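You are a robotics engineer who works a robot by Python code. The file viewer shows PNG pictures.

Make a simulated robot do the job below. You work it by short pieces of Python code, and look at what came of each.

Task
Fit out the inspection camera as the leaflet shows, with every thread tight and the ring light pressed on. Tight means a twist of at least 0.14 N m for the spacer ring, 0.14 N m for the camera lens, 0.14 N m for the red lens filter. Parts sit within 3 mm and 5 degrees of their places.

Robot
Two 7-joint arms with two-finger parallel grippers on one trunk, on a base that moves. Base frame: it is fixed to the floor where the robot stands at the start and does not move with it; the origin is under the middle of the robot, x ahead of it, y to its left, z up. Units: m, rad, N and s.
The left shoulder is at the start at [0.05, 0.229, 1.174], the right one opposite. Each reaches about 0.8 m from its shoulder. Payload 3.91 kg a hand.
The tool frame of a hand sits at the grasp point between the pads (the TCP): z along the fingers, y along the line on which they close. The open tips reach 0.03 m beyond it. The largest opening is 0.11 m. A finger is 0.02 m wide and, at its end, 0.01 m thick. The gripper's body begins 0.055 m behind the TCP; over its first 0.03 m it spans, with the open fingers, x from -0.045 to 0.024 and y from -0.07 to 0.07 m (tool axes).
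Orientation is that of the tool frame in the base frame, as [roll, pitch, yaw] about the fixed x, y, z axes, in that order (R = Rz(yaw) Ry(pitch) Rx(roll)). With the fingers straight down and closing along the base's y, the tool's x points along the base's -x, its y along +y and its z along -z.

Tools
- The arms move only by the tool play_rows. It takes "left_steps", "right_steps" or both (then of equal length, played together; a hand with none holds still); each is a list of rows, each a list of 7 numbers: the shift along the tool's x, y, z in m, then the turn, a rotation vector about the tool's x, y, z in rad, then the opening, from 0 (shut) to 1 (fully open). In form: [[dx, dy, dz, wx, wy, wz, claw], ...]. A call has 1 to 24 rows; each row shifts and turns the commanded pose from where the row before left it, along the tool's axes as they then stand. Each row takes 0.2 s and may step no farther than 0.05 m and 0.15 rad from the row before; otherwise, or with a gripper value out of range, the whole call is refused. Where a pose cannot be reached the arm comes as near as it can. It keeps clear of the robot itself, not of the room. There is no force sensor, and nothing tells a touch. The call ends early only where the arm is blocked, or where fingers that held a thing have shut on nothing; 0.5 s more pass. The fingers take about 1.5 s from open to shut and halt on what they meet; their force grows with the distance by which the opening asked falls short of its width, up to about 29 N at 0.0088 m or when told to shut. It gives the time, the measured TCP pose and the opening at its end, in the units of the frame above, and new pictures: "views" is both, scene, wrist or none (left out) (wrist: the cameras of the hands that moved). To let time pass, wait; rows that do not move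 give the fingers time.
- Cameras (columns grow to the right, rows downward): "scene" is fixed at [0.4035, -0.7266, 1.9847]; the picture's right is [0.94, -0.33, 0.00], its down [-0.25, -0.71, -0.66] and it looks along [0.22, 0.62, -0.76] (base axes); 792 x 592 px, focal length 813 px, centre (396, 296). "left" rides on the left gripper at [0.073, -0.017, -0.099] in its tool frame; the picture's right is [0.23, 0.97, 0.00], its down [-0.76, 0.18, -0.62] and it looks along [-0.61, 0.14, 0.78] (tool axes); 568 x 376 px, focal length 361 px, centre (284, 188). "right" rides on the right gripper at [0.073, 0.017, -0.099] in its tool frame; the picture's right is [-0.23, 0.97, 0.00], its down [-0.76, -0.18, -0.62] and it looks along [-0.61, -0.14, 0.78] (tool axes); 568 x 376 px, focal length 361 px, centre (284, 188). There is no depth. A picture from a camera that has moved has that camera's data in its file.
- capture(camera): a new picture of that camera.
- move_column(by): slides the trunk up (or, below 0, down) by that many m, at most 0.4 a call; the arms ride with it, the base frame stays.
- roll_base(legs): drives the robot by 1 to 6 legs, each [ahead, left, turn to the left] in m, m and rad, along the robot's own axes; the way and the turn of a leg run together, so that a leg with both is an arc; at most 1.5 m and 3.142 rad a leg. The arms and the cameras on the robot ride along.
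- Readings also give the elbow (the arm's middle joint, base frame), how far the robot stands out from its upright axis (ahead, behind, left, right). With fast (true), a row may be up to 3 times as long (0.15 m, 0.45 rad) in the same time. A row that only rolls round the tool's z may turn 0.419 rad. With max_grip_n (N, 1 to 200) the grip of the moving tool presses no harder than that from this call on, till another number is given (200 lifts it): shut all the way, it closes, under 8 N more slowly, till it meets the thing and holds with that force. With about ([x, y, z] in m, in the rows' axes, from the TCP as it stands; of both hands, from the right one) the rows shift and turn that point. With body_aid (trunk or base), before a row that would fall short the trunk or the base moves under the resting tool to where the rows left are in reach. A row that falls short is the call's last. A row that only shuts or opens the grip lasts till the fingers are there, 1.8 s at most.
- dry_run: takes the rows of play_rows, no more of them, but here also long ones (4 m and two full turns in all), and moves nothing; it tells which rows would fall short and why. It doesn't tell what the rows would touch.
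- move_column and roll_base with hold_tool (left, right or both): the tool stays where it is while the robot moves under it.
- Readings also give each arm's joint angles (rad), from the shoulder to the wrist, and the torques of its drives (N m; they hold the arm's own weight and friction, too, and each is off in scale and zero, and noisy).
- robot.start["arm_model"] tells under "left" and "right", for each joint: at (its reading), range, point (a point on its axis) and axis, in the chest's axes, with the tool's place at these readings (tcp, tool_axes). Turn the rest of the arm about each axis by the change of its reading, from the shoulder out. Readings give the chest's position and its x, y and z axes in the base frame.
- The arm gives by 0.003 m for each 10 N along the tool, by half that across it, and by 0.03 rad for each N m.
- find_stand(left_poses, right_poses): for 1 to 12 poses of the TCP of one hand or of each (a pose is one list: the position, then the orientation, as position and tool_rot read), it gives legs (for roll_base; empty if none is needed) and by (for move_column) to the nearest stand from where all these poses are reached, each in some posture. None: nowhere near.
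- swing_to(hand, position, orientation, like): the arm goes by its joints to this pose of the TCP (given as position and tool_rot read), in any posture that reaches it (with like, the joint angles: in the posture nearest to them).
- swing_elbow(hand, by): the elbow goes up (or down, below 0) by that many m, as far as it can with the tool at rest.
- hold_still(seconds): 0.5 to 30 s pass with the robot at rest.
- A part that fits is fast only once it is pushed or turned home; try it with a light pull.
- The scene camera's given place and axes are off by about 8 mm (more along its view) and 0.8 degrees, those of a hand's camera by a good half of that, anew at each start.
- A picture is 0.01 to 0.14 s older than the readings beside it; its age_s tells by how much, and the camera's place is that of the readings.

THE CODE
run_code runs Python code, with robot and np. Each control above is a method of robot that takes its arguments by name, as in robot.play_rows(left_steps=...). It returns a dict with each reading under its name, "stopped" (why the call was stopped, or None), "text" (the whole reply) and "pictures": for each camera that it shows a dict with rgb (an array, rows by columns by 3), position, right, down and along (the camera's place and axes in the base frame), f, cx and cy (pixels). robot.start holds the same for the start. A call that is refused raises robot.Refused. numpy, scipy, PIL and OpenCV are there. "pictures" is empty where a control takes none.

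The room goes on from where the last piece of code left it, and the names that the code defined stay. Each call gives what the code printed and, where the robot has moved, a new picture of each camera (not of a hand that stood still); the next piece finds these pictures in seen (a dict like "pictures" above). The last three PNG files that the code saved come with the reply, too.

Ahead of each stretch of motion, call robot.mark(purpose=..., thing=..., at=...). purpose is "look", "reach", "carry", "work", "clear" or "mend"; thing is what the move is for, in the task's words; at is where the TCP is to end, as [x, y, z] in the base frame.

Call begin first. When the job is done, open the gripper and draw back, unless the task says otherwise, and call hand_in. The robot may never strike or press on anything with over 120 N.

Request:
begin()

```text
The code runs in /workdir/runs/start0.
time_s: 0.0
left_position: [0.3055, 0.1767, 1.1613]
left_tool_rot: [-3.14, 0.002, -3.14]
left_grip_width: 0.1103
left_joint angles: [2.122, 0.902, -1.51, 2.194, 2.145, -1.756, 1.36]
left_joint torques: [9.0, -3.46, 3.14, -2.68, 0.15, -0.07, 0.0]
left_elbow: [0.225, 0.4581, 1.2868]
right_position: [0.4774, -0.0555, 1.115]
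right_tool_rot: [-3.141, 0.0, -3.142]
right_grip_width: 0.11
right_joint angles: [1.759, 0.34, -1.417, 1.468, -1.412, 1.801, -1.981]
right_joint torques: [17.7, -0.43, 8.17, -1.16, -0.02, -0.18, -0.1]
right_elbow: [0.3436, -0.3142, 1.2327]
trunk travel left (down, up): [-0.394, 0.109]
robot x, y, heading: [-0.0018, -0.001, 0.003]
stands out: [0.522, 0.295, 0.52, 0.378]
chest position: [0.0005, 0.0002, 1.1733]
chest axes: [[1.0, 0.0, 0.0], [0.0, 1.0, 0.0], [0.0, 0.0, 1.0]]
at 0 s; pictures: scene, right, left
```

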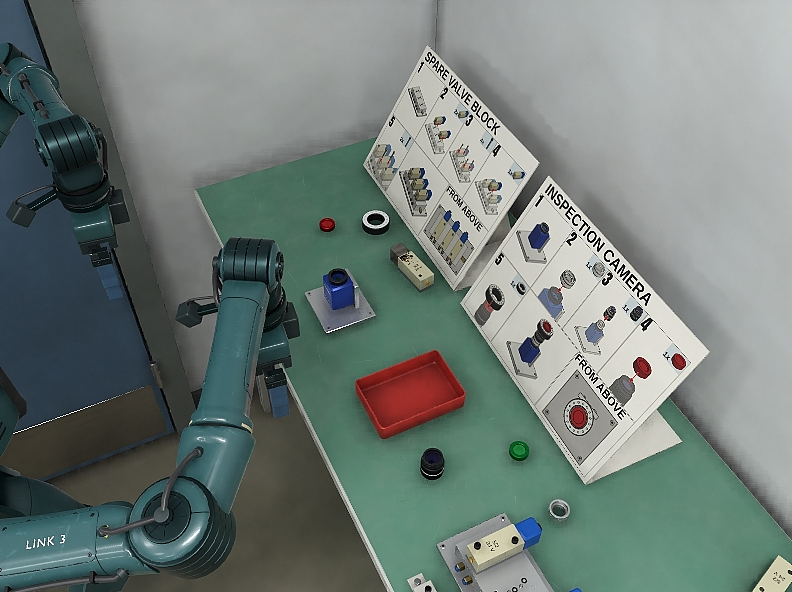

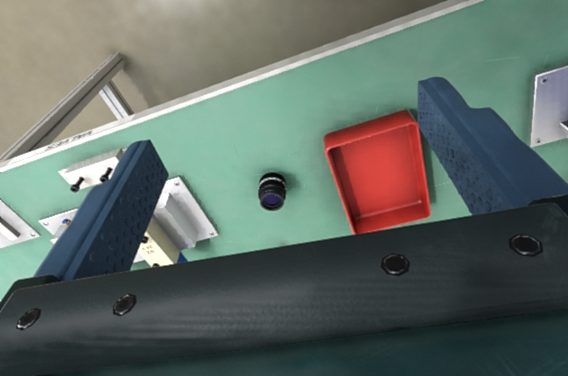

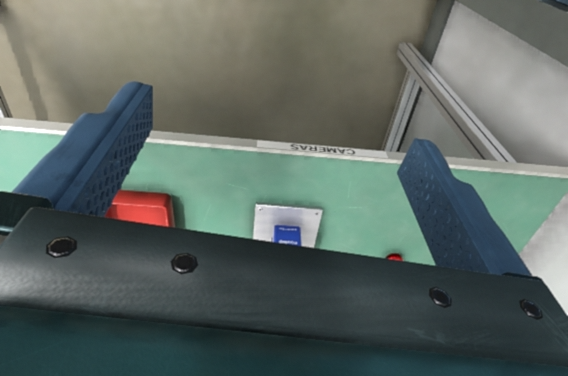

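```python
from PIL import Image
import json
S=robot.start
print(S.keys())
print({k:(v if k not in('pictures','text') else '') for k,v in S.items()})
P=S['pictures']
for c in P: print(c,{k:v for k,v in P[c].items() if k!='rgb'})
def crop(rgb,box,s,name):
    im=Image.fromarray(rgb).crop(box); im=im.resize((int(im.width*s),int(im.height*s)),Image.LANCZOS); im.save(name)
crop(P['scene']['rgb'],(450,165,720,495),4,'a.png')
crop(P['scene']['rgb'],(290,190,450,350),6,'b.png')
crop(P['scene']['rgb'],(400,420,600,592),5,'c.png')
```

```text
dict_keys(['stopped', 'text', 'time_s', 'left_position', 'left_tool_rot', 'left_grip_width', 'left_joint angles', 'left_joint torques', 'left_elbow', 'right_position', 'right_tool_rot', 'right_grip_width', 'right_joint angles', 'right_joint torques', 'right_elbow', 'trunk travel left (down, up)', 'robot x, y, heading', 'stands out', 'chest position', 'chest axes', 'pictures', 'arm_model'])
{'stopped': None, 'text': '', 'time_s': 0.0, 'left_position': [0.3055, 0.1767, 1.1613], 'left_tool_rot': [-3.14, 0.002, -3.14], 'left_grip_width': 0.1103, 'left_joint angles': [2.122, 0.902, -1.51, 2.194, 2.145, -1.756, 1.36], 'left_joint torques': [9.0, -3.46, 3.14, -2.68, 0.15, -0.07, 0.0], 'left_elbow': [0.225, 0.4581, 1.2868], 'right_position': [0.4774, -0.0555, 1.115], 'right_tool_rot': [-3.141, 0.0, -3.142], 'right_grip_width': 0.11, 'right_joint angles': [1.759, 0.34, -1.417, 1.468, -1.412, 1.801, -1.981], 'right_joint torques': [17.7, -0.43, 8.17, -1.16, -0.02, -0.18, -0.1], 'right_elbow': [0.3436, -0.3142, 1.2327], 'trunk travel left (down, up)': [-0.394, 0.109], 'robot x, y, heading': [-0.0018, -0.001, 0.003], 'stands out': [0.522, 0.295, 0.52, 0.378], 'chest position': [0.0005, 0.0002, 1.1733], 'chest axes': [[1.0, 0.0, 0.0], [0.0, 1.0, 0.0], [0.0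, 0.0, 1.0]], 'pictures': '', 'arm_model': {'left': {'at': [2.12319, 0.90164, -1.50919, 2.19388, 2.14553, -1.7565, 1.35996], 'range': [[-1.15192, 2.96706], [-0.40143, 2.56563], [-2.56563, 2.56563], [0.03491, 2.51327], [-2.86234, 2.86234], [-2.00713, 2.00713], [-3.00197, 3.00197]], 'point': [[0.05, 0.1646, 0.0], [0.05, 0.229, 0.0], [0.0991, 0.3019, 0.0303], [0.2264, 0.4597, 0.1102], [0.2622, 0.3731, 0.1387], [0.3044, 0.1771, 0.1767], [0.3045, 0.177, 0.1217]], 'axis': [[0.0, -1.0, 0.0], [-0.5247, 0.0, 0.8513], [-0.5281, -0.7843, -0.3255], [0.5648, -0.0382, -0.8243], [-0.2068, 0.9605, -0.1862], [-0.9776, -0.2106, -0.0006], [-0.0009, 0.0015, 1.0]], 'slides': [False, False, False, False, False, False, False], 'tcp': [0.3046, 0.1768, -0.0133], 'tool_axes': [[-1.0, -0.0014, -0.0009], [-0.0014, 1.0, -0.0015], [0.0009, -0.0015, -1.0]]}, 'right': {'at': [1.75894, 0.34104, -1.41686, 1.46869, -1.41215, 1.80205, -1.98147], 'range': [[-1.15192, 2.96706], [-0.40143, 2.56563], [-2.56563, 2.56563], [0.03491, 2.51327], [-2.86234, 2.86234], [-2.00713, 2.00713], [-3.00197, 3.00197]], 'point': [[0.05, -0.1646, 0.0], [0.05, -0.229, 0.0], [0.1361, -0.2601, 0.0164], [0.3429, -0.3141, 0.0589], [0.3981, -0.237, 0.084], [0.4774, -0.055, 0.1308], [0.4774, -0.0549, 0.0758]], 'axis': [[0.0, -1.0, 0.0], [0.1871, 0.0, -0.9823], [0.9257, -0.3345, 0.1763], [-0.2352, -0.1444, 0.9611], [0.3889, 0.8923, 0.2293], [-0.9167, 0.3996, 0.0], [0.0, 0.0001, -1.0]], 'slides': [False, False, False, False, False, False, False], 'tcp': [0.4774, -0.0549, -0.0592], 'tool_axes': [[-1.0, 0.0003, 0.0], [0.0003, 1.0, 0.0001], [0.0, 0.0001, -1.0]]}}}
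scene {'position': array([ 0.4035, -0.7266,  1.9847]), 'right': array([ 0.9425, -0.3343,  0.    ]), 'down': array([-0.2524, -0.7116, -0.6557]), 'along': array([ 0.2192,  0.618 , -0.755 ]), 'f': 813.3, 'cx': 396.0, 'cy': 296.0, 'age_s': 0.053}
right {'position': array([ 0.404 , -0.0388,  1.2131]), 'right': array([2.281e-01, 9.737e-01, 4.000e-04]), 'down': array([ 0.7619, -0.1788,  0.6225]), 'along': array([ 0.6062, -0.1417, -0.7826]), 'f': 360.9, 'cx': 284.0, 'cy': 188.0, 'age_s': 0.03}
left {'position': array([0.2306, 0.16  , 1.2599]), 'right': array([-2.292e-01,  9.733e-01, -3.000e-04]), 'down': array([0.7617, 0.1796, 0.6225]), 'along': array([ 0.6059,  0.1424, -0.7826]), 'f': 360.9, 'cx': 284.0, 'cy': 188.0, 'age_s': 0.029}
at 0 s; pictures: a.png, b.png, c.png
```

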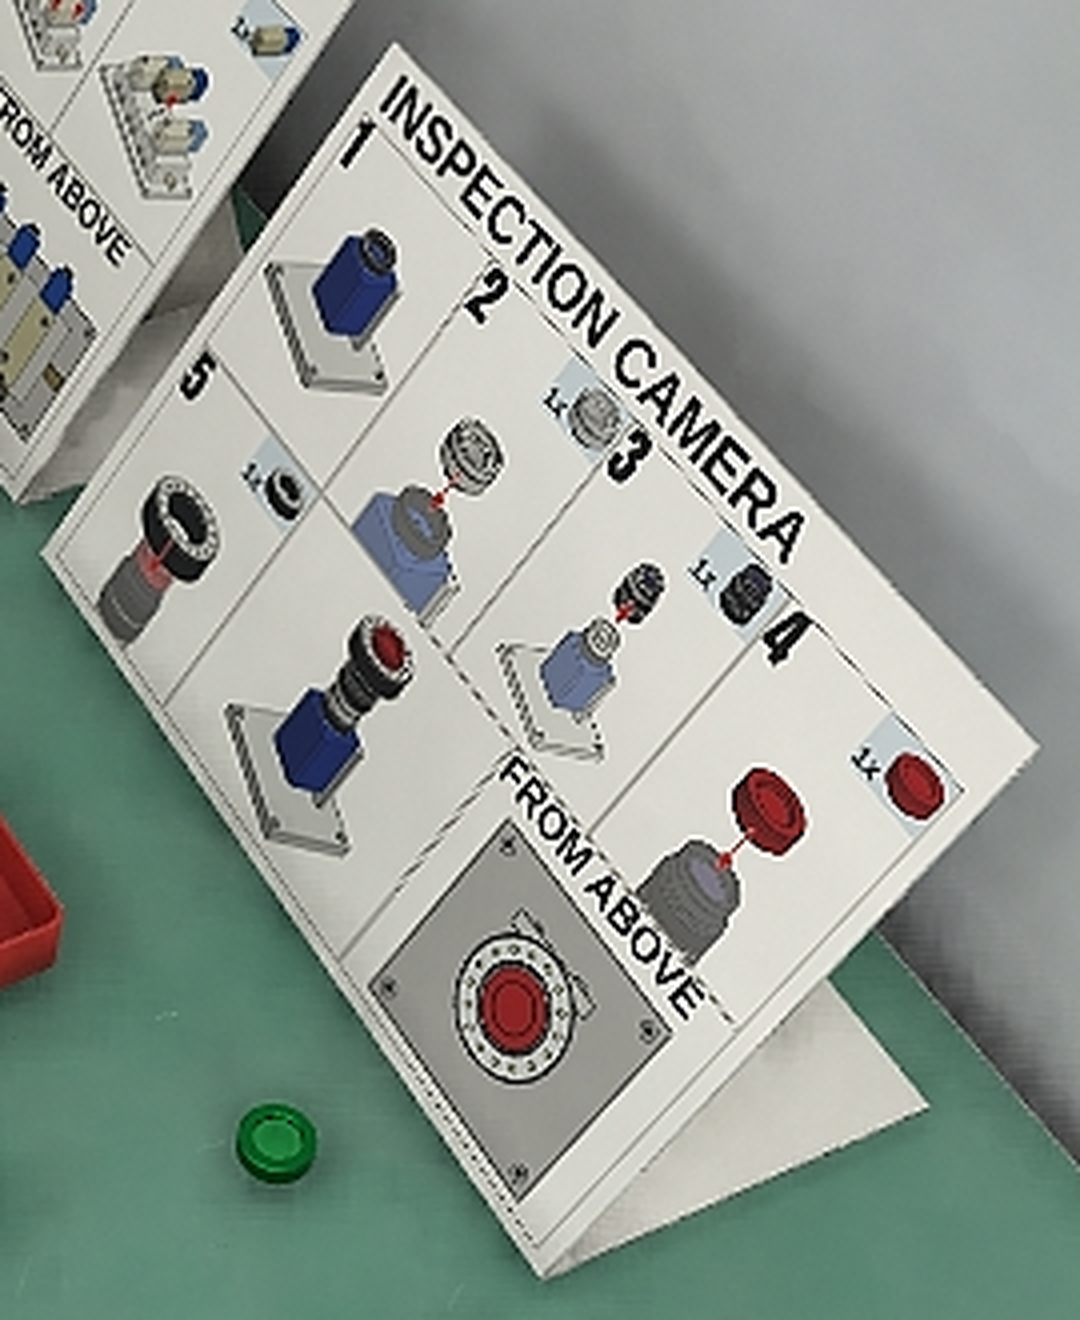

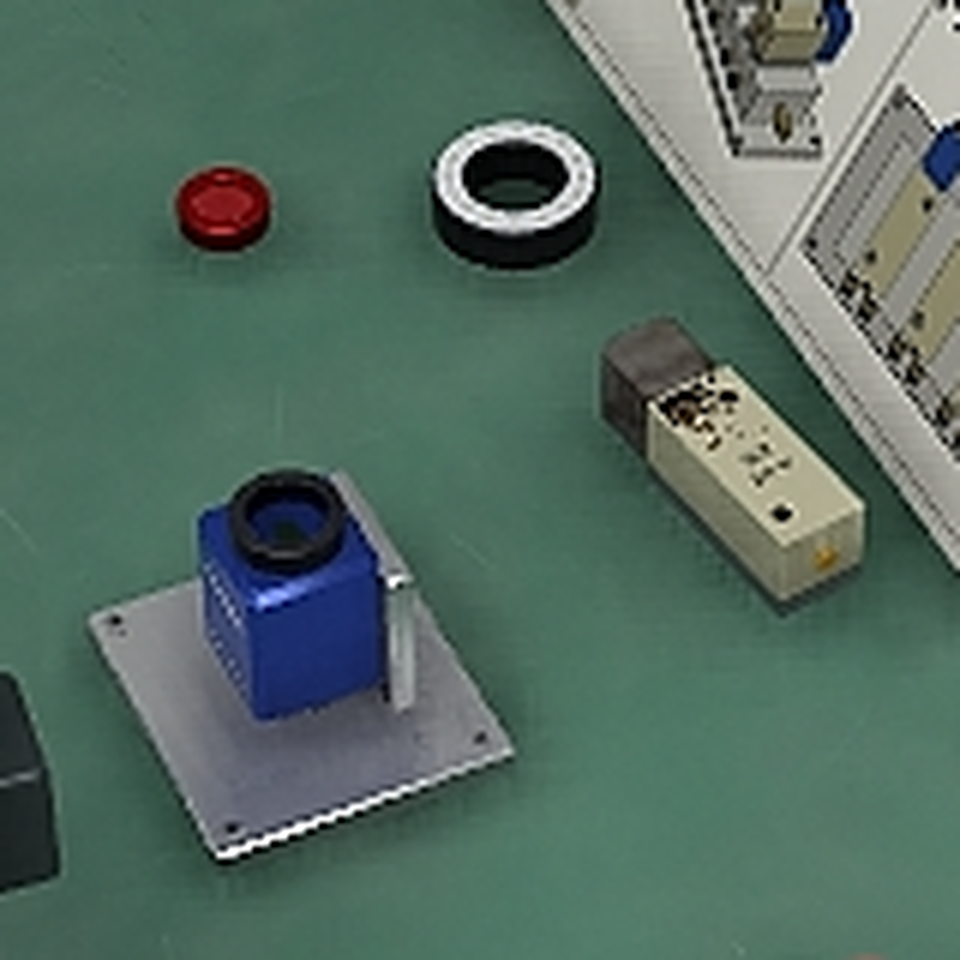

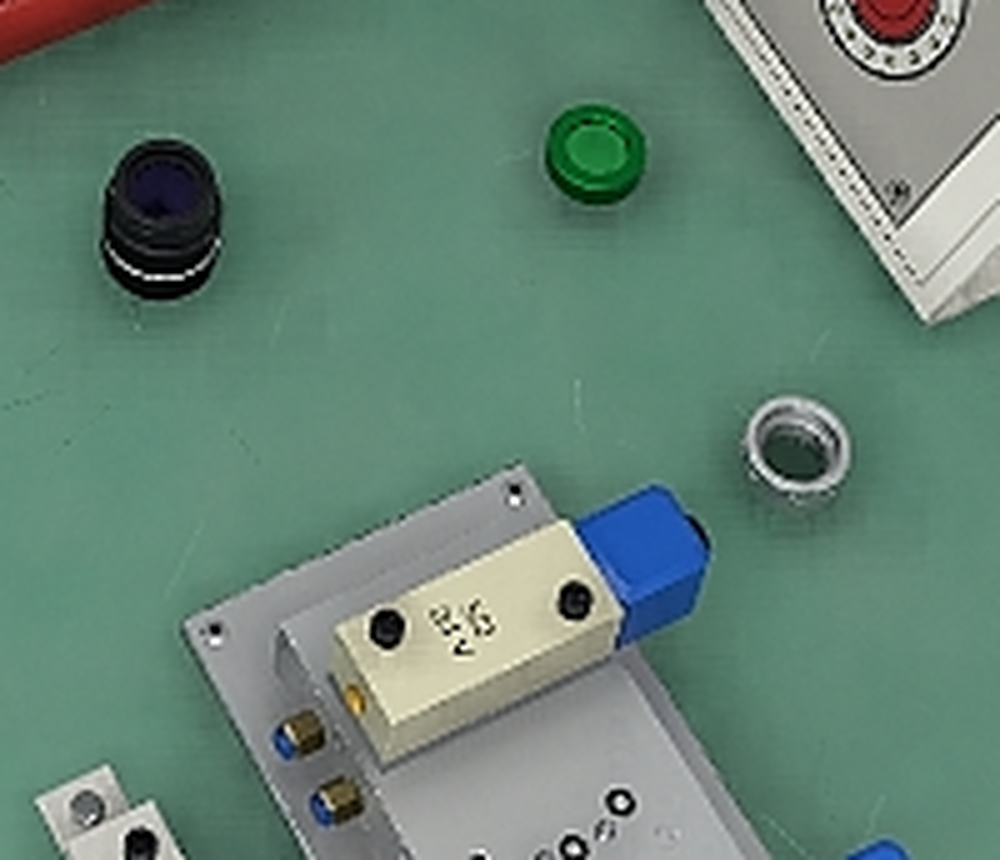

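```python
crop(P['left']['rgb'],(220,180,420,280),6,'a.png')
crop(P['right']['rgb'],(468,40,568,170),8,'b.png')
crop(P['right']['rgb'],(140,140,340,270),6,'c.png')
```

```text
at 0 s; pictures: a.png, b.png, c.png
```

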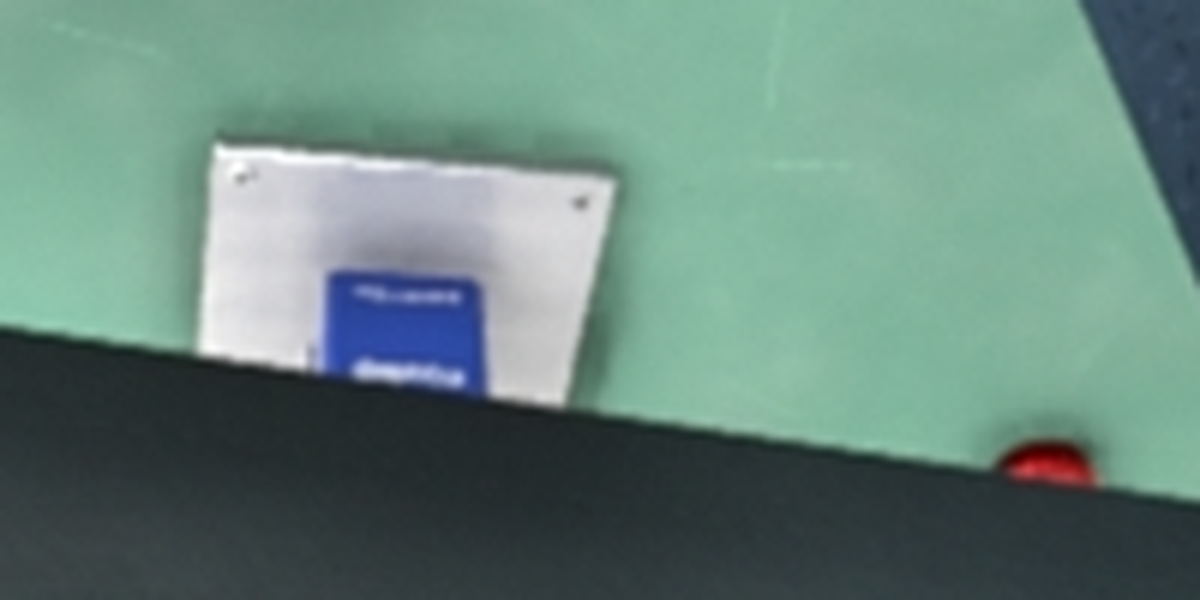

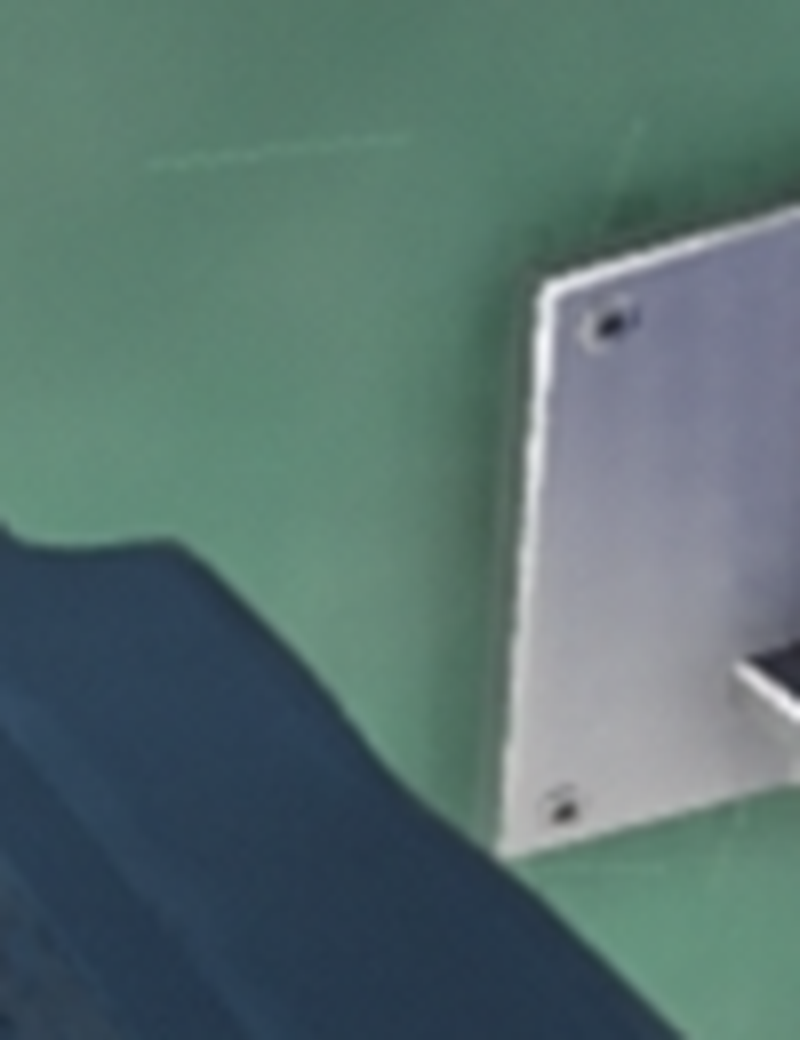

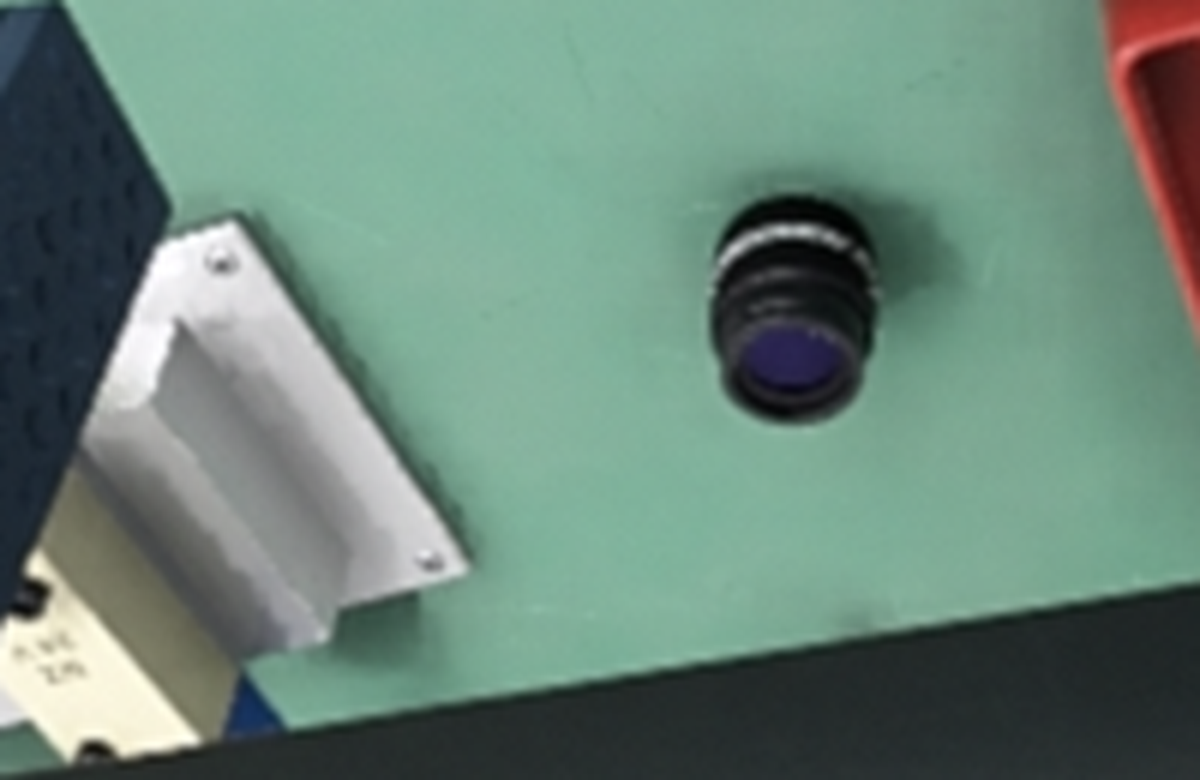

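```python
from scipy.spatial.transform import Rotation as Rot
def ray(p,u,v):
    d=p['along']+p['right']*(u-p['cx'])/p['f']+p['down']*(v-p['cy'])/p['f']
    return np.array(p['position']),d/np.linalg.norm(d)
def tri(obs):
    A=np.zeros((3,3));b=np.zeros(3);R=[]
    for p,u,v in obs:
        o,d=ray(p,u,v);M=np.eye(3)-np.outer(d,d);A+=M;b+=M@o;R.append((o,M))
    x=np.linalg.solve(A,b)
    return x.round(4),[round(float(np.linalg.norm(M@(x-o))),4) for o,M in R]
def onz(p,u,v,z):
    o,d=ray(p,u,v);return (o+d*(z-o[2])/d[2])
def proj(p,X):
    d=np.asarray(X)-p['position'];z=d@p['along']
    return np.stack([p['cx']+p['f']*(d@p['right'])/z,p['cy']+p['f']*(d@p['down'])/z],-1)
sc,L,R=P['scene'],P['left'],P['right']
print('screw near right',tri([(sc,290+232/6,190+828/6),(L,220+241/6,180+176/6),(R,468+610/8,40+324/8)]))
print('  LR',tri([(L,220+241/6,180+176/6),(R,468+610/8,40+324/8)]))
print('screw near left',tri([(sc,290+116/6,190+621/6),(L,220+581/6,180+202/6)]))
print('screw far right',tri([(sc,290+481/6,190+738/6),(R,468+565/8,40+810/8)]))
print('valve near',tri([(sc,400+215/5,420+631/5),(R,140+221/6,140+261/6)]))
print('valve far',tri([(sc,400+515/5,420+492/5),(R,140+430/6,140+560/6)]))
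print('lens top',tri([(sc,400+162/5,420+184/5),(R,140+794/6,140+368/6)]))
```

```text
screw near right (array([0.6103, 0.203 , 0.8276]), [0.0157, 0.0093, 0.009])
  LR (array([0.6269, 0.2128, 0.8162]), [0.0001, 0.0001])
screw near left (array([0.5934, 0.2935, 0.828 ]), [0.0109, 0.0109])
screw far right (array([0.6777, 0.1888, 0.8519]), [0.0088, 0.0088])
valve near (array([ 0.6545, -0.2562,  0.8178]), [0.0131, 0.0131])
valve far (array([ 0.757 , -0.244 ,  0.8183]), [0.0129, 0.0129])
lens top (array([ 0.683 , -0.1282,  0.8586]), [0.0126, 0.0126])
at 0 s; pictures: none, as the robot has not moved
```

```python
from scipy.optimize import least_squares
def adj(p,x):
    q=dict(p);Rm=Rot.from_rotvec(x[3:6]).as_matrix()
    q['position']=p['position']+x[:3]
    for k in('right','down','along'): q[k]=Rm@p[k]
    return q
obs0={'nr':[('s',290+232/6,190+828/6),('l',220+241/6,180+176/6),('r',468+610/8,40+324/8)],
'nl':[('s',290+116/6,190+621/6),('l',220+581/6,180+202/6)],
'fr':[('s',290+481/6,190+738/6),('r',468+565/8,40+810/8)],
'vn':[('s',400+215/5,420+631/5),('r',140+221/6,140+261/6)],
'vf':[('s',400+515/5,420+492/5),('r',140+430/6,140+560/6)],
'lt':[('s',400+162/5,420+184/5),('r',140+794/6,140+368/6)]}
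names=list(obs0);C0={'s':sc,'l':L,'r':R}
def res(x):
    C={'s':adj(sc,x[:6]),'l':adj(L,x[6:12]),'r':adj(R,x[12:18])};X=x[18:].reshape(-1,3);r=[]
    for i,n in enumerate(names):
        for c,u,v in obs0[n]: r+=list((proj(C[c],X[i])-[u,v])/0.4)
    r+=list(x[:3]/.008)+list(x[3:6]/.014)+list(x[6:9]/.004)+list(x[9:12]/.007)+list(x[12:15]/.004)+list(x[15:18]/.007)
    r+=[(X[0,2]-X[1,2])/.0003,(X[0,2]-X[2,2])/.0003,(X[3,2]-X[4,2])/.0003,(X[0,2]-X[3,2])/.002]
    return np.array(r)
x0=np.r_[np.zeros(18),np.concatenate([tri([(C0[c],u,v) for c,u,v in obs0[n]])[0] for n in names])]
s=least_squares(res,x0);print(s.cost,s.x[:18].round(4));print(dict(zip(names,s.x[18:].reshape(-1,3).round(4).tolist())))
sc2=adj(sc,s.x[:6]);L2=adj(L,s.x[6:12]);R2=adj(R,s.x[12:18])
zt=s.x[20]-0.006
for n,(u,v,h) in dict(spacer=(559.5,508.5,.015),green=(519,449,.012),red=(327.3,223.5,.012),ring=(376,219.3,.02),cam=(338,276,.07),edge1=(196,190,0),edge2=(392,590,0),leafL=(461,304,0),leafR=(586,484,0),leaf2L=(364,165,0),leaf2R=(455,290,0),tray1=(356,380,.03),tray2=(437,350,.03),tray3=(467,395,.03),tray4=(381,430,.03),valveblue=(532,527,.06)).items():
    print(n,onz(sc2,u,v,zt+h).round(3))
print('floor feet',onz(R2,122,55,0.03).round(3),onz(L2,405,45,0.03).round(3))
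crop(P['scene']['rgb'],(0,200,400,592),2.5,'a.png')
```

```text
1.943874739566291 [ 0.0039  0.0011  0.0012  0.0052 -0.0172 -0.0005 -0.0002 -0.0005  0.0004
  0.0011 -0.     -0.0022 -0.0008  0.0002 -0.0007 -0.0008 -0.0018 -0.0001]
{'nr': [0.6261, 0.2118, 0.8173], 'nl': [0.6148, 0.3056, 0.8173], 'fr': [0.7102, 0.2215, 0.8173], 'vn': [0.6686, -0.2532, 0.8172], 'vf': [0.7732, -0.2412, 0.8172], 'lt': [0.6999, -0.1239, 0.8541]}
spacer [ 0.86  -0.259  0.826]
green [ 0.847 -0.141  0.823]
red [0.701 0.476 0.823]
ring [0.798 0.448 0.831]
cam [0.666 0.274 0.881]
edge1 [0.464 0.681 0.811]
edge2 [ 0.575 -0.288  0.811]
leafL [0.884 0.192 0.811]
leafR [ 0.926 -0.228  0.811]
leaf2L [0.836 0.646 0.811]
leaf2R [0.886 0.229 0.811]
tray1 [0.633 0.066 0.841]
tray2 [0.789 0.082 0.841]
tray3 [ 0.802 -0.025  0.841]
tray4 [ 0.641 -0.043  0.841]
valveblue [ 0.791 -0.29   0.871]
floor feet [ 0.666 -0.639  0.03 ] [0.503 0.636 0.03 ]
at 0 s; pictures: a.png
```

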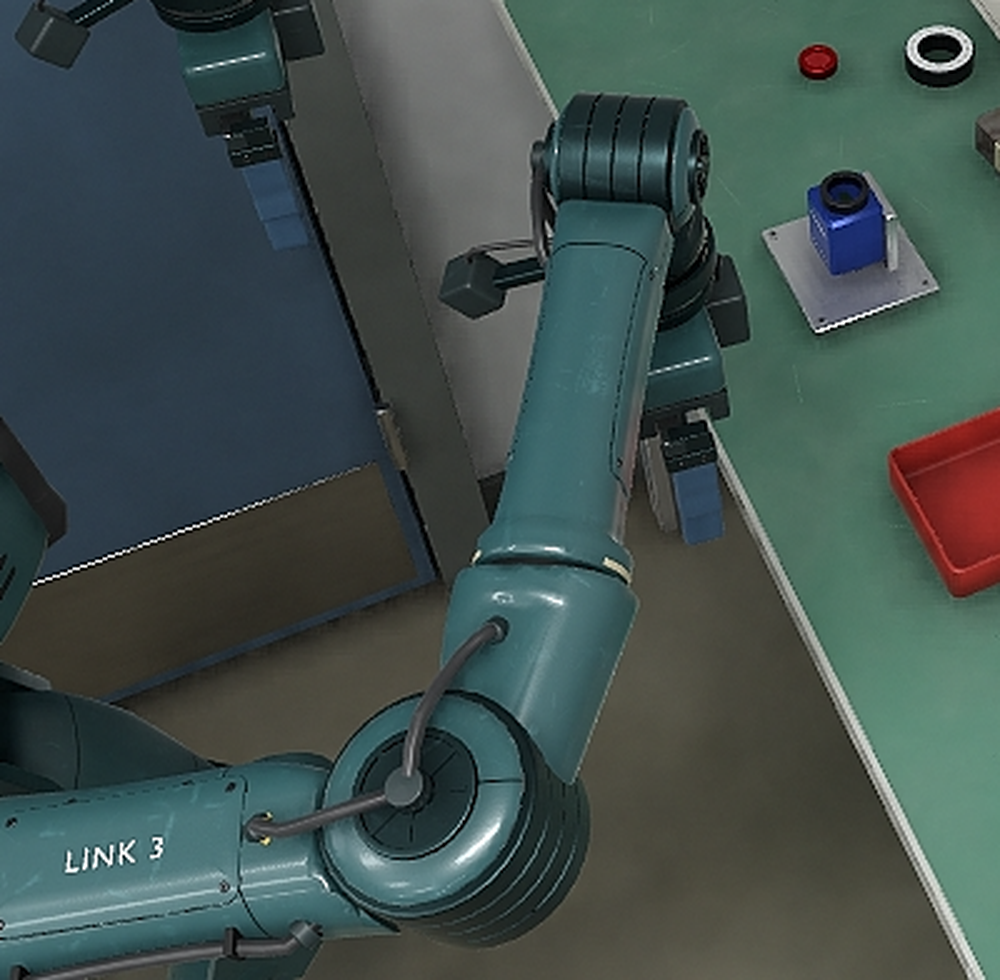

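```python
print('wall',onz(sc2,175,432,0).round(3),onz(sc2,45,478,0).round(3))
D=[np.pi,0,np.pi]
rp=[[.86,-.259,.84]+D,[.86,-.259,.95]+D,[.70,-.124,.85]+D,[.666,.274,.90]+D,[.666,.274,1.0]+D]
lp=[[.701,.476,.84]+D,[.798,.448,.84]+D,[.666,.274,.95]+D,[.666,.274,1.04]+D]
print(robot.find_stand(left_poses=lp,right_poses=rp))
AM=S['arm_model']
for h in AM:
    p=np.array(AM[h]['point']);print(h,np.linalg.norm(p[3]-p[1]),np.linalg.norm(p[5]-p[3]),np.linalg.norm(np.array(AM[h]['tcp'])-p[5]))
for b in [(0.26,0.05,0.0),(0.28,0.07,0.05),(0.28,0.08,0.114),(0.30,0.08,0.114)]:
    Rz=Rot.from_euler('z',b[2]).as_matrix()
    for nm,sg,ps in(('r',-1,rp),('l',1,lp)):
        sh=np.array([b[0],b[1],1.174])+Rz@[.05,sg*.229,0]
        print(b,nm,[round(float(np.linalg.norm(np.array(p[:3])+[0,0,.19]-sh)),3) for p in ps])
```

```text
wall [0.26  0.643 0.   ] [-0.095  0.612  0.   ]
{'stopped': None, 'text': 'legs: [[0.375, 0.15, 0.0], [0.0, 0.0, 0.262]]\nby: -0.1', 'legs': [[0.375, 0.15, 0.0], [0.0, 0.0, 0.262]], 'by': -0.1, 'pictures': {}}
left 0.31061791641822595 0.300614387546571 0.19000034210495517
right 0.310647114906931 0.3006537377116739 0.19000002631578766
(0.26, 0.05, 0.0) r [0.574, 0.557, 0.416, 0.582, 0.576]
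(0.26, 0.05, 0.0) l [0.461, 0.536, 0.358, 0.36]
(0.28, 0.07, 0.05) r [0.548, 0.53, 0.384, 0.545, 0.539]
(0.28, 0.07, 0.05) l [0.445, 0.522, 0.35, 0.353]
(0.28, 0.08, 0.114) r [0.537, 0.519, 0.37, 0.526, 0.519]
(0.28, 0.08, 0.114) l [0.453, 0.532, 0.366, 0.369]
(0.3, 0.08, 0.114) r [0.519, 0.499, 0.351, 0.514, 0.507]
(0.3, 0.08, 0.114) l [0.435, 0.514, 0.346, 0.349]
at 0 s; pictures: scene
```

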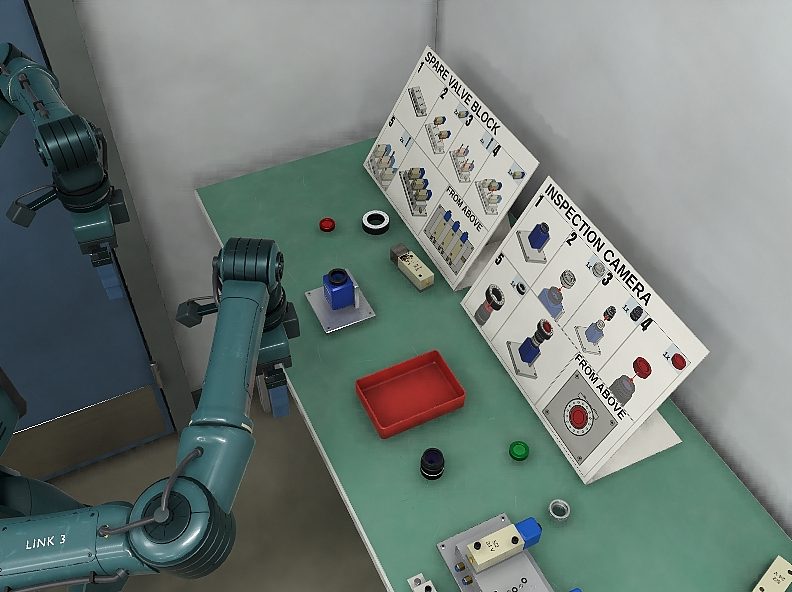

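```python
LOG=[];st=dict(S)
def keep(r,tag=''):
    global st
    st={**st,**{k:v for k,v in r.items() if k!='pictures'}}
    for c,p in r['pictures'].items():
        e=dict(p);e['cam']=c;e['tag']=tag
        if c!='scene': e['tcp']=np.array(st[c+'_position']);e['rot']=np.array(st[c+'_tool_rot']);e['w']=st[c+'_grip_width']
        LOG.append(e)
    return r
keep(S,'start')
print('chest front',onz(sc2,25,405,1.15).round(3),onz(sc2,25,405,1.0).round(3))
robot.mark(purpose='reach',thing='spacer ring',at=[0.78,0.04,1.115])
r=keep(robot.roll_base(legs=[[0.302,0.023,0.112]]),'stand');print(r['text'])
for c in('left','right'):
    r=keep(robot.capture(camera=c),'stand');print(r['text'])
```

```text
chest front [ 0.18  -0.052  1.15 ] [0.139 0.069 1.   ]
time_s: 2.4
left_position: [0.5841, 0.2497, 1.1601]
left_tool_rot: [-3.14, 0.0, -3.027]
left_grip_width: 0.1103
left_joint angles: [2.122, 0.902, -1.51, 2.194, 2.145, -1.756, 1.36]
left_joint torques: [9.33, -3.36, 3.07, -2.69, 0.09, -0.08, -0.02]
left_elbow: [0.4716, 0.5223, 1.2821]
right_position: [0.7809, 0.038, 1.1144]
right_tool_rot: [-3.141, 0.0, -3.028]
right_grip_width: 0.11
right_joint angles: [1.759, 0.34, -1.417, 1.47, -1.412, 1.801, -1.981]
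right_joint torques: [17.74, -0.12, 8.19, -1.24, 0.01, -0.15, -0.12]
right_elbow: [0.6796, -0.2323, 1.2328]
trunk travel left (down, up): [-0.394, 0.109]
robot x, y, heading: [0.3003, 0.0407, 0.112]
stands out: [0.523, 0.295, 0.52, 0.378]
chest position: [0.301, 0.0403, 1.1739]
chest axes: [[0.9936, 0.1127, -0.0003], [-0.1127, 0.9936, -0.0001], [0.0003, 0.0001, 1.0]]
taken
taken
at 2 s; pictures: scene, right, left
```

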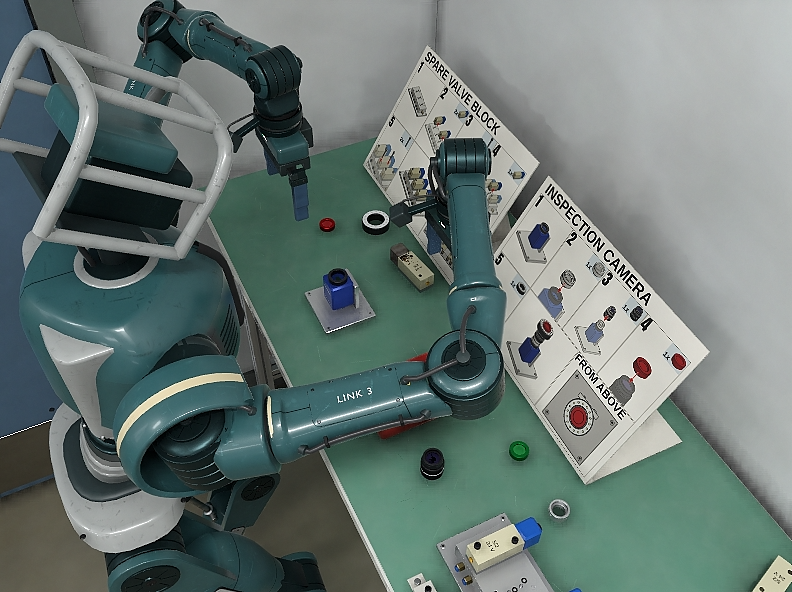

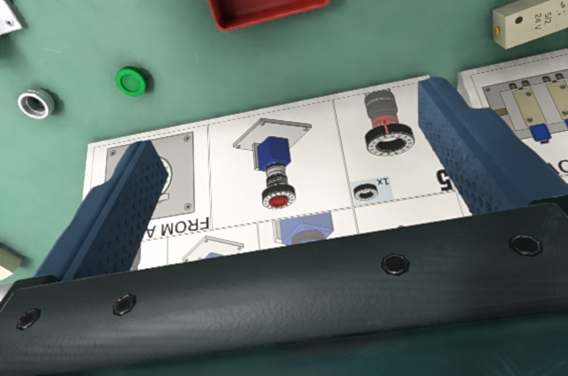

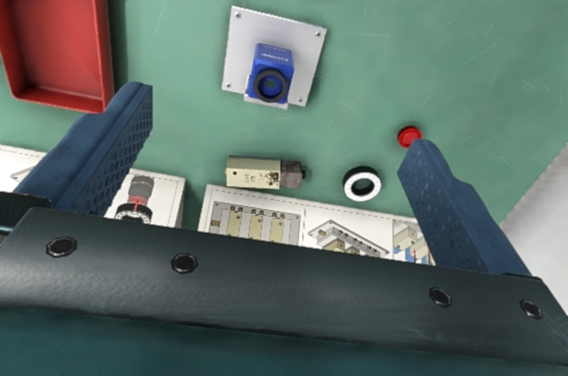

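```python
print([(e['cam'],e['tag']) for e in LOG])
R1=LOG[-1];L1=LOG[-2]
Image.fromarray(R1['rgb']).crop((210,80,440,220)).rotate(180).resize((1380,840),Image.LANCZOS).save('a.png')
crop(L1['rgb'],(200,0,440,210),5,'b.png')
crop(R1['rgb'],(0,0,170,130),7,'c.png')
for e in(L1,R1):
    Rt=Rot.from_euler('xyz',e['rot']).as_matrix()
    print(e['cam'],Rt.T@(e['position']-e['tcp']),Rt.T@e['right'],Rt.T@e['down'],Rt.T@e['along'])
print(onz(R1,35,104,.826),onz(R1,130.5,82,.823),onz(L1,271,85.5,.881),onz(L1,362.5,186,.831))
```

```text
[('scene', 'start'), ('right', 'start'), ('left', 'start'), ('scene', 'stand'), ('left', 'stand'), ('right', 'stand')]
left [ 0.0747451  -0.01813044 -0.09987125] [ 2.27545563e-01  9.73805927e-01 -5.09349151e-05] [-0.76268854  0.17817767 -0.62178456] [-0.60540093  0.14144439  0.78327572]
right [ 0.0728437   0.01781323 -0.09901057] [-2.26947303e-01  9.73851704e-01 -8.77156829e-04] [-0.76145902 -0.17812521 -0.62319454] [-0.60710502 -0.14076119  0.78198356]
[ 0.85650344 -0.25993685  0.826     ] [ 0.84489413 -0.14159391  0.823     ] [0.66515658 0.26249252 0.881     ] [0.78867952 0.44769615 0.831     ]
at 2 s; pictures: a.png, b.png, c.png
```

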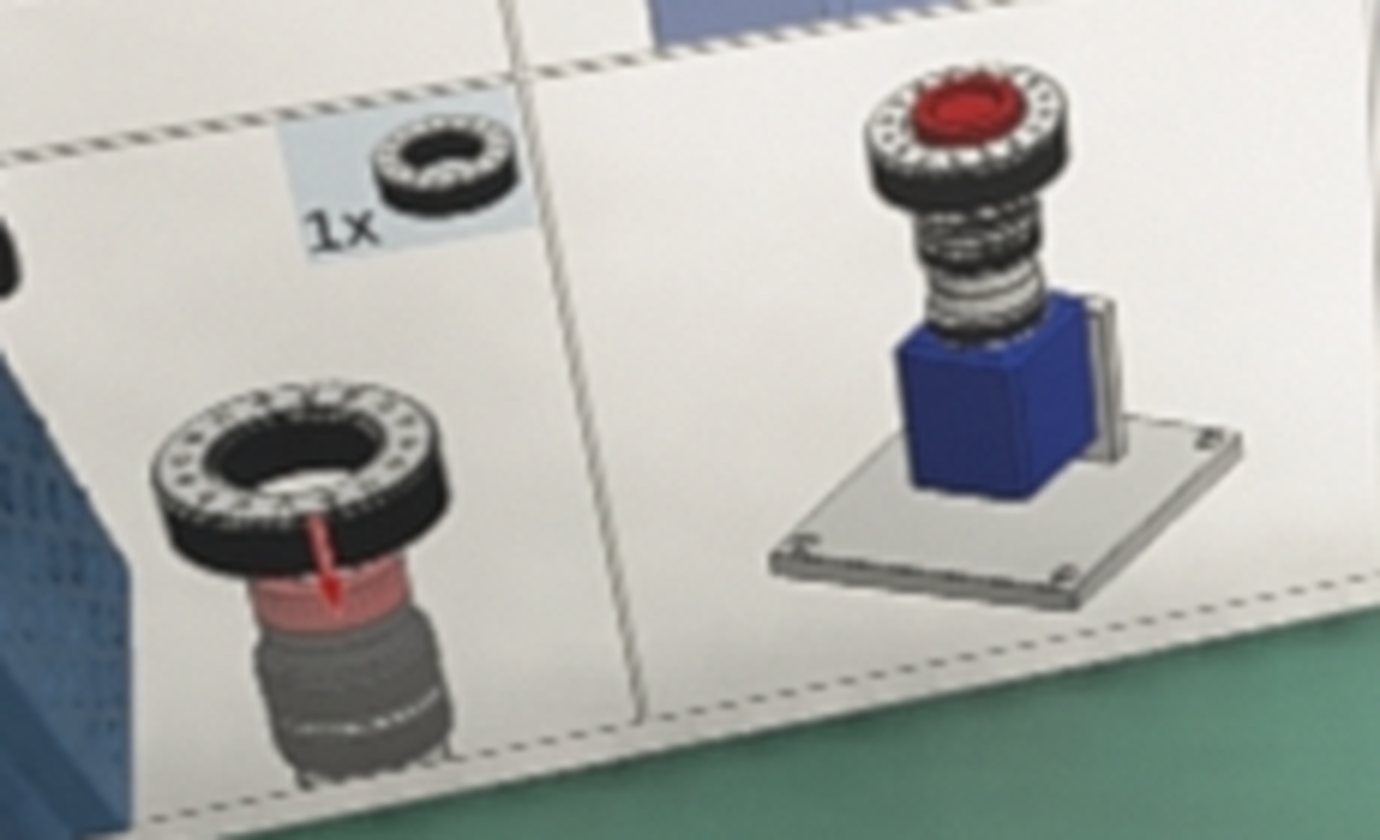

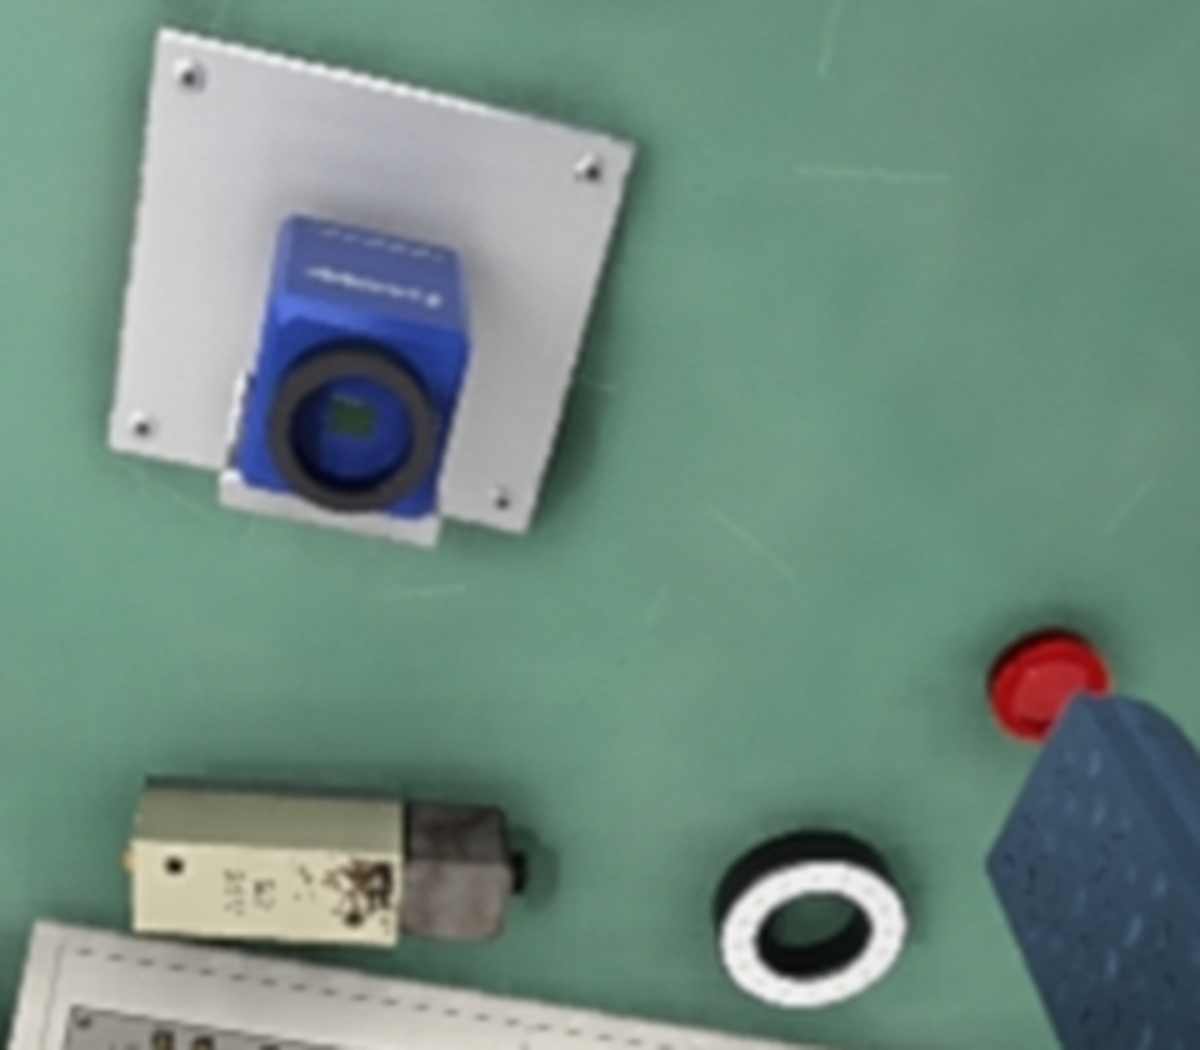

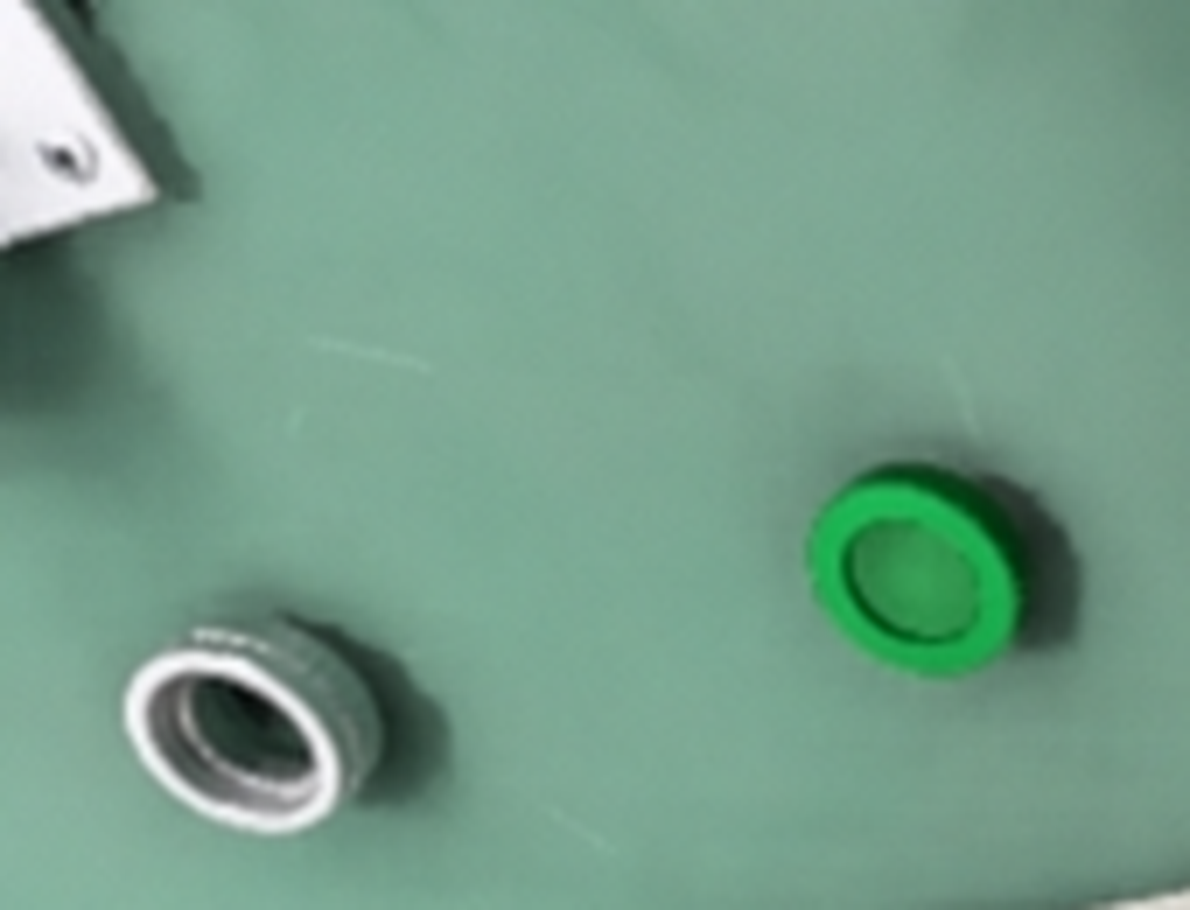

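```python
def Rd(yaw): return Rot.from_euler('xyz',[np.pi,0,np.pi+yaw]).as_matrix()
def Rm_(h): return Rot.from_euler('xyz',st[h+'_tool_rot']).as_matrix()
CMD={h:dict(p=np.array(st[h+'_position']),yaw=0.1135,g=1.0) for h in('left','right')}
def mkrows(h,pts):
    # pts: list of (p,yaw,g), absolute; rows relative to commanded pose
    c=CMD[h];p,y=c['p'],c['yaw'];rows=[]
    for q,yy,g in pts:
        d=Rd(y).T@(np.array(q)-p);rows.append([*map(float,d),0.,0.,float(-(yy-y)),float(g)]);p,y=np.array(q),yy
    return rows
def ease(n):
    t=np.arange(1,n+1)/n;return 0.6*(0.5-0.5*np.cos(np.pi*t))+0.4*t
def bez(h,ctrl,yaw=None,g=None,n=10):
    from math import comb
    c=CMD[h];P_=np.array([c['p']]+[np.array(x,float) for x in ctrl]);m=len(P_)-1
    yaw=c['yaw'] if yaw is None else yaw;g=c['g'] if g is None else g
    tt=np.linspace(0,1,400);B=sum(comb(m,k)*(tt**k*(1-tt)**(m-k))[:,None]*P_[k] for k in range(m+1))
    sl=np.r_[0,np.cumsum(np.linalg.norm(np.diff(B,axis=0),axis=1))]+tt*1e-9;sl/=sl[-1]
    return [(np.array([np.interp(s,sl,B[:,i]) for i in range(3)]),c['yaw']+(yaw-c['yaw'])*s,c['g']+(g-c['g'])*s) for s in ease(n)]
def fk(h):
    m=AM[h];T=np.eye(4)
    for q,a,p,ax in zip(st[h+'_joint angles'],m['at'],m['point'],m['axis']):
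        ax=np.array(ax)/np.linalg.norm(ax);Rj=Rot.from_rotvec(ax*(q-a)).as_matrix();Tj=np.eye(4);Tj[:3,:3]=Rj;Tj[:3,3]=np.array(p)-Rj@p;T=T@Tj
    A=np.array(st['chest axes']).T
    return A@(T[:3,:3]@m['tcp']+T[:3,3])+st['chest position'],A@T[:3,:3]@np.array(m['tool_axes']).T
HIST=[]
def show(h):
    c=CMD[h];p=np.array(st[h+'_position']);e=Rot.from_matrix(Rm_(h)@Rd(c['yaw']).T).as_rotvec()
    print(h,'t',st['time_s'],'cmd',c['p'].round(4),round(c['yaw'],3),'err mm',((p-c['p'])*1e3).round(1),'fk',((fk(h)[0]-c['p'])*1e3).round(1),'rot',e.round(4),'w',st[h+'_grip_width'],'\n  q',st[h+'_joint angles'],'tq',st[h+'_joint torques'],'elb',st[h+'_elbow'],'chest',st['chest position'])
def play(tag='',views='none',quiet=False,**kw):
    hs={h:kw.pop(h) for h in('left','right') if h in kw}
    r=robot.play_rows(**{h+'_steps':mkrows(h,p) for h,p in hs.items()},**({} if views=='none' else {'views':views}),**kw)
    for h,p in hs.items(): CMD[h]=dict(p=np.array(p[-1][0],float),yaw=p[-1][1],g=p[-1][2])
    n0=len(LOG);keep(r,tag)
    for e in LOG[n0:]:
        if e['cam']!='scene': e['cmd']=dict(CMD[e['cam']]);e['fk']=fk(e['cam'])
    HIST.append((tag,dict(st),{h:dict(CMD[h]) for h in CMD}))
    if r['stopped']: print('STOPPED',r['stopped'])
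    if not quiet:
        for h in hs: show(h)
    return r
def pic(cam,tag): return [e for e in LOG if e['cam']==cam and e['tag']==tag][-1]
pr=bez('right',[[.84,-.22,1.06],[.855,-.26,.95]],yaw=0.05,g=0.5,n=11)
pl=bez('left',[[.69,.44,1.10],[.71,.49,1.0]],g=0.5,n=11)
print(robot.dry_run(left_steps=mkrows('left',pl),right_steps=mkrows('right',pr))['text'])
robot.mark(purpose='reach',thing='spacer ring',at=[.857,-.26,.85])
r=play('h1',views='both',left=pl,right=pr)
```

```text
every row is in reach
left t 5.1 cmd [0.71 0.49 1.  ] 0.114 err mm [ 0.3 -0.4  0.8] fk [ 0.4 -0.   0.7] rot [-0.0029  0.0027 -0.0029] w 0.0546 
  q [1.731, 1.204, -1.724, 1.651, 1.63, -1.566, 0.438] tq [11.55, -1.92, 4.24, -0.01, 0.11, -0.11, 0.01] elb [0.4218, 0.5674, 1.1931] chest [0.3011, 0.0403, 1.1743]
right t 5.1 cmd [ 0.855 -0.26   0.95 ] 0.05 err mm [0.3 1.2 1. ] fk [-0.2  1.4  0.9] rot [-0.0035 -0.0022  0.0006] w 0.0545 
  q [1.52, 0.976, -1.602, 1.44, -1.595, 1.496, -2.613] tq [16.29, -0.43, 8.46, 0.36, -0.09, -0.13, -0.06] elb [0.5967, -0.4039, 1.166] chest [0.3011, 0.0403, 1.1743]
at 5 s; pictures: scene, right, left
```

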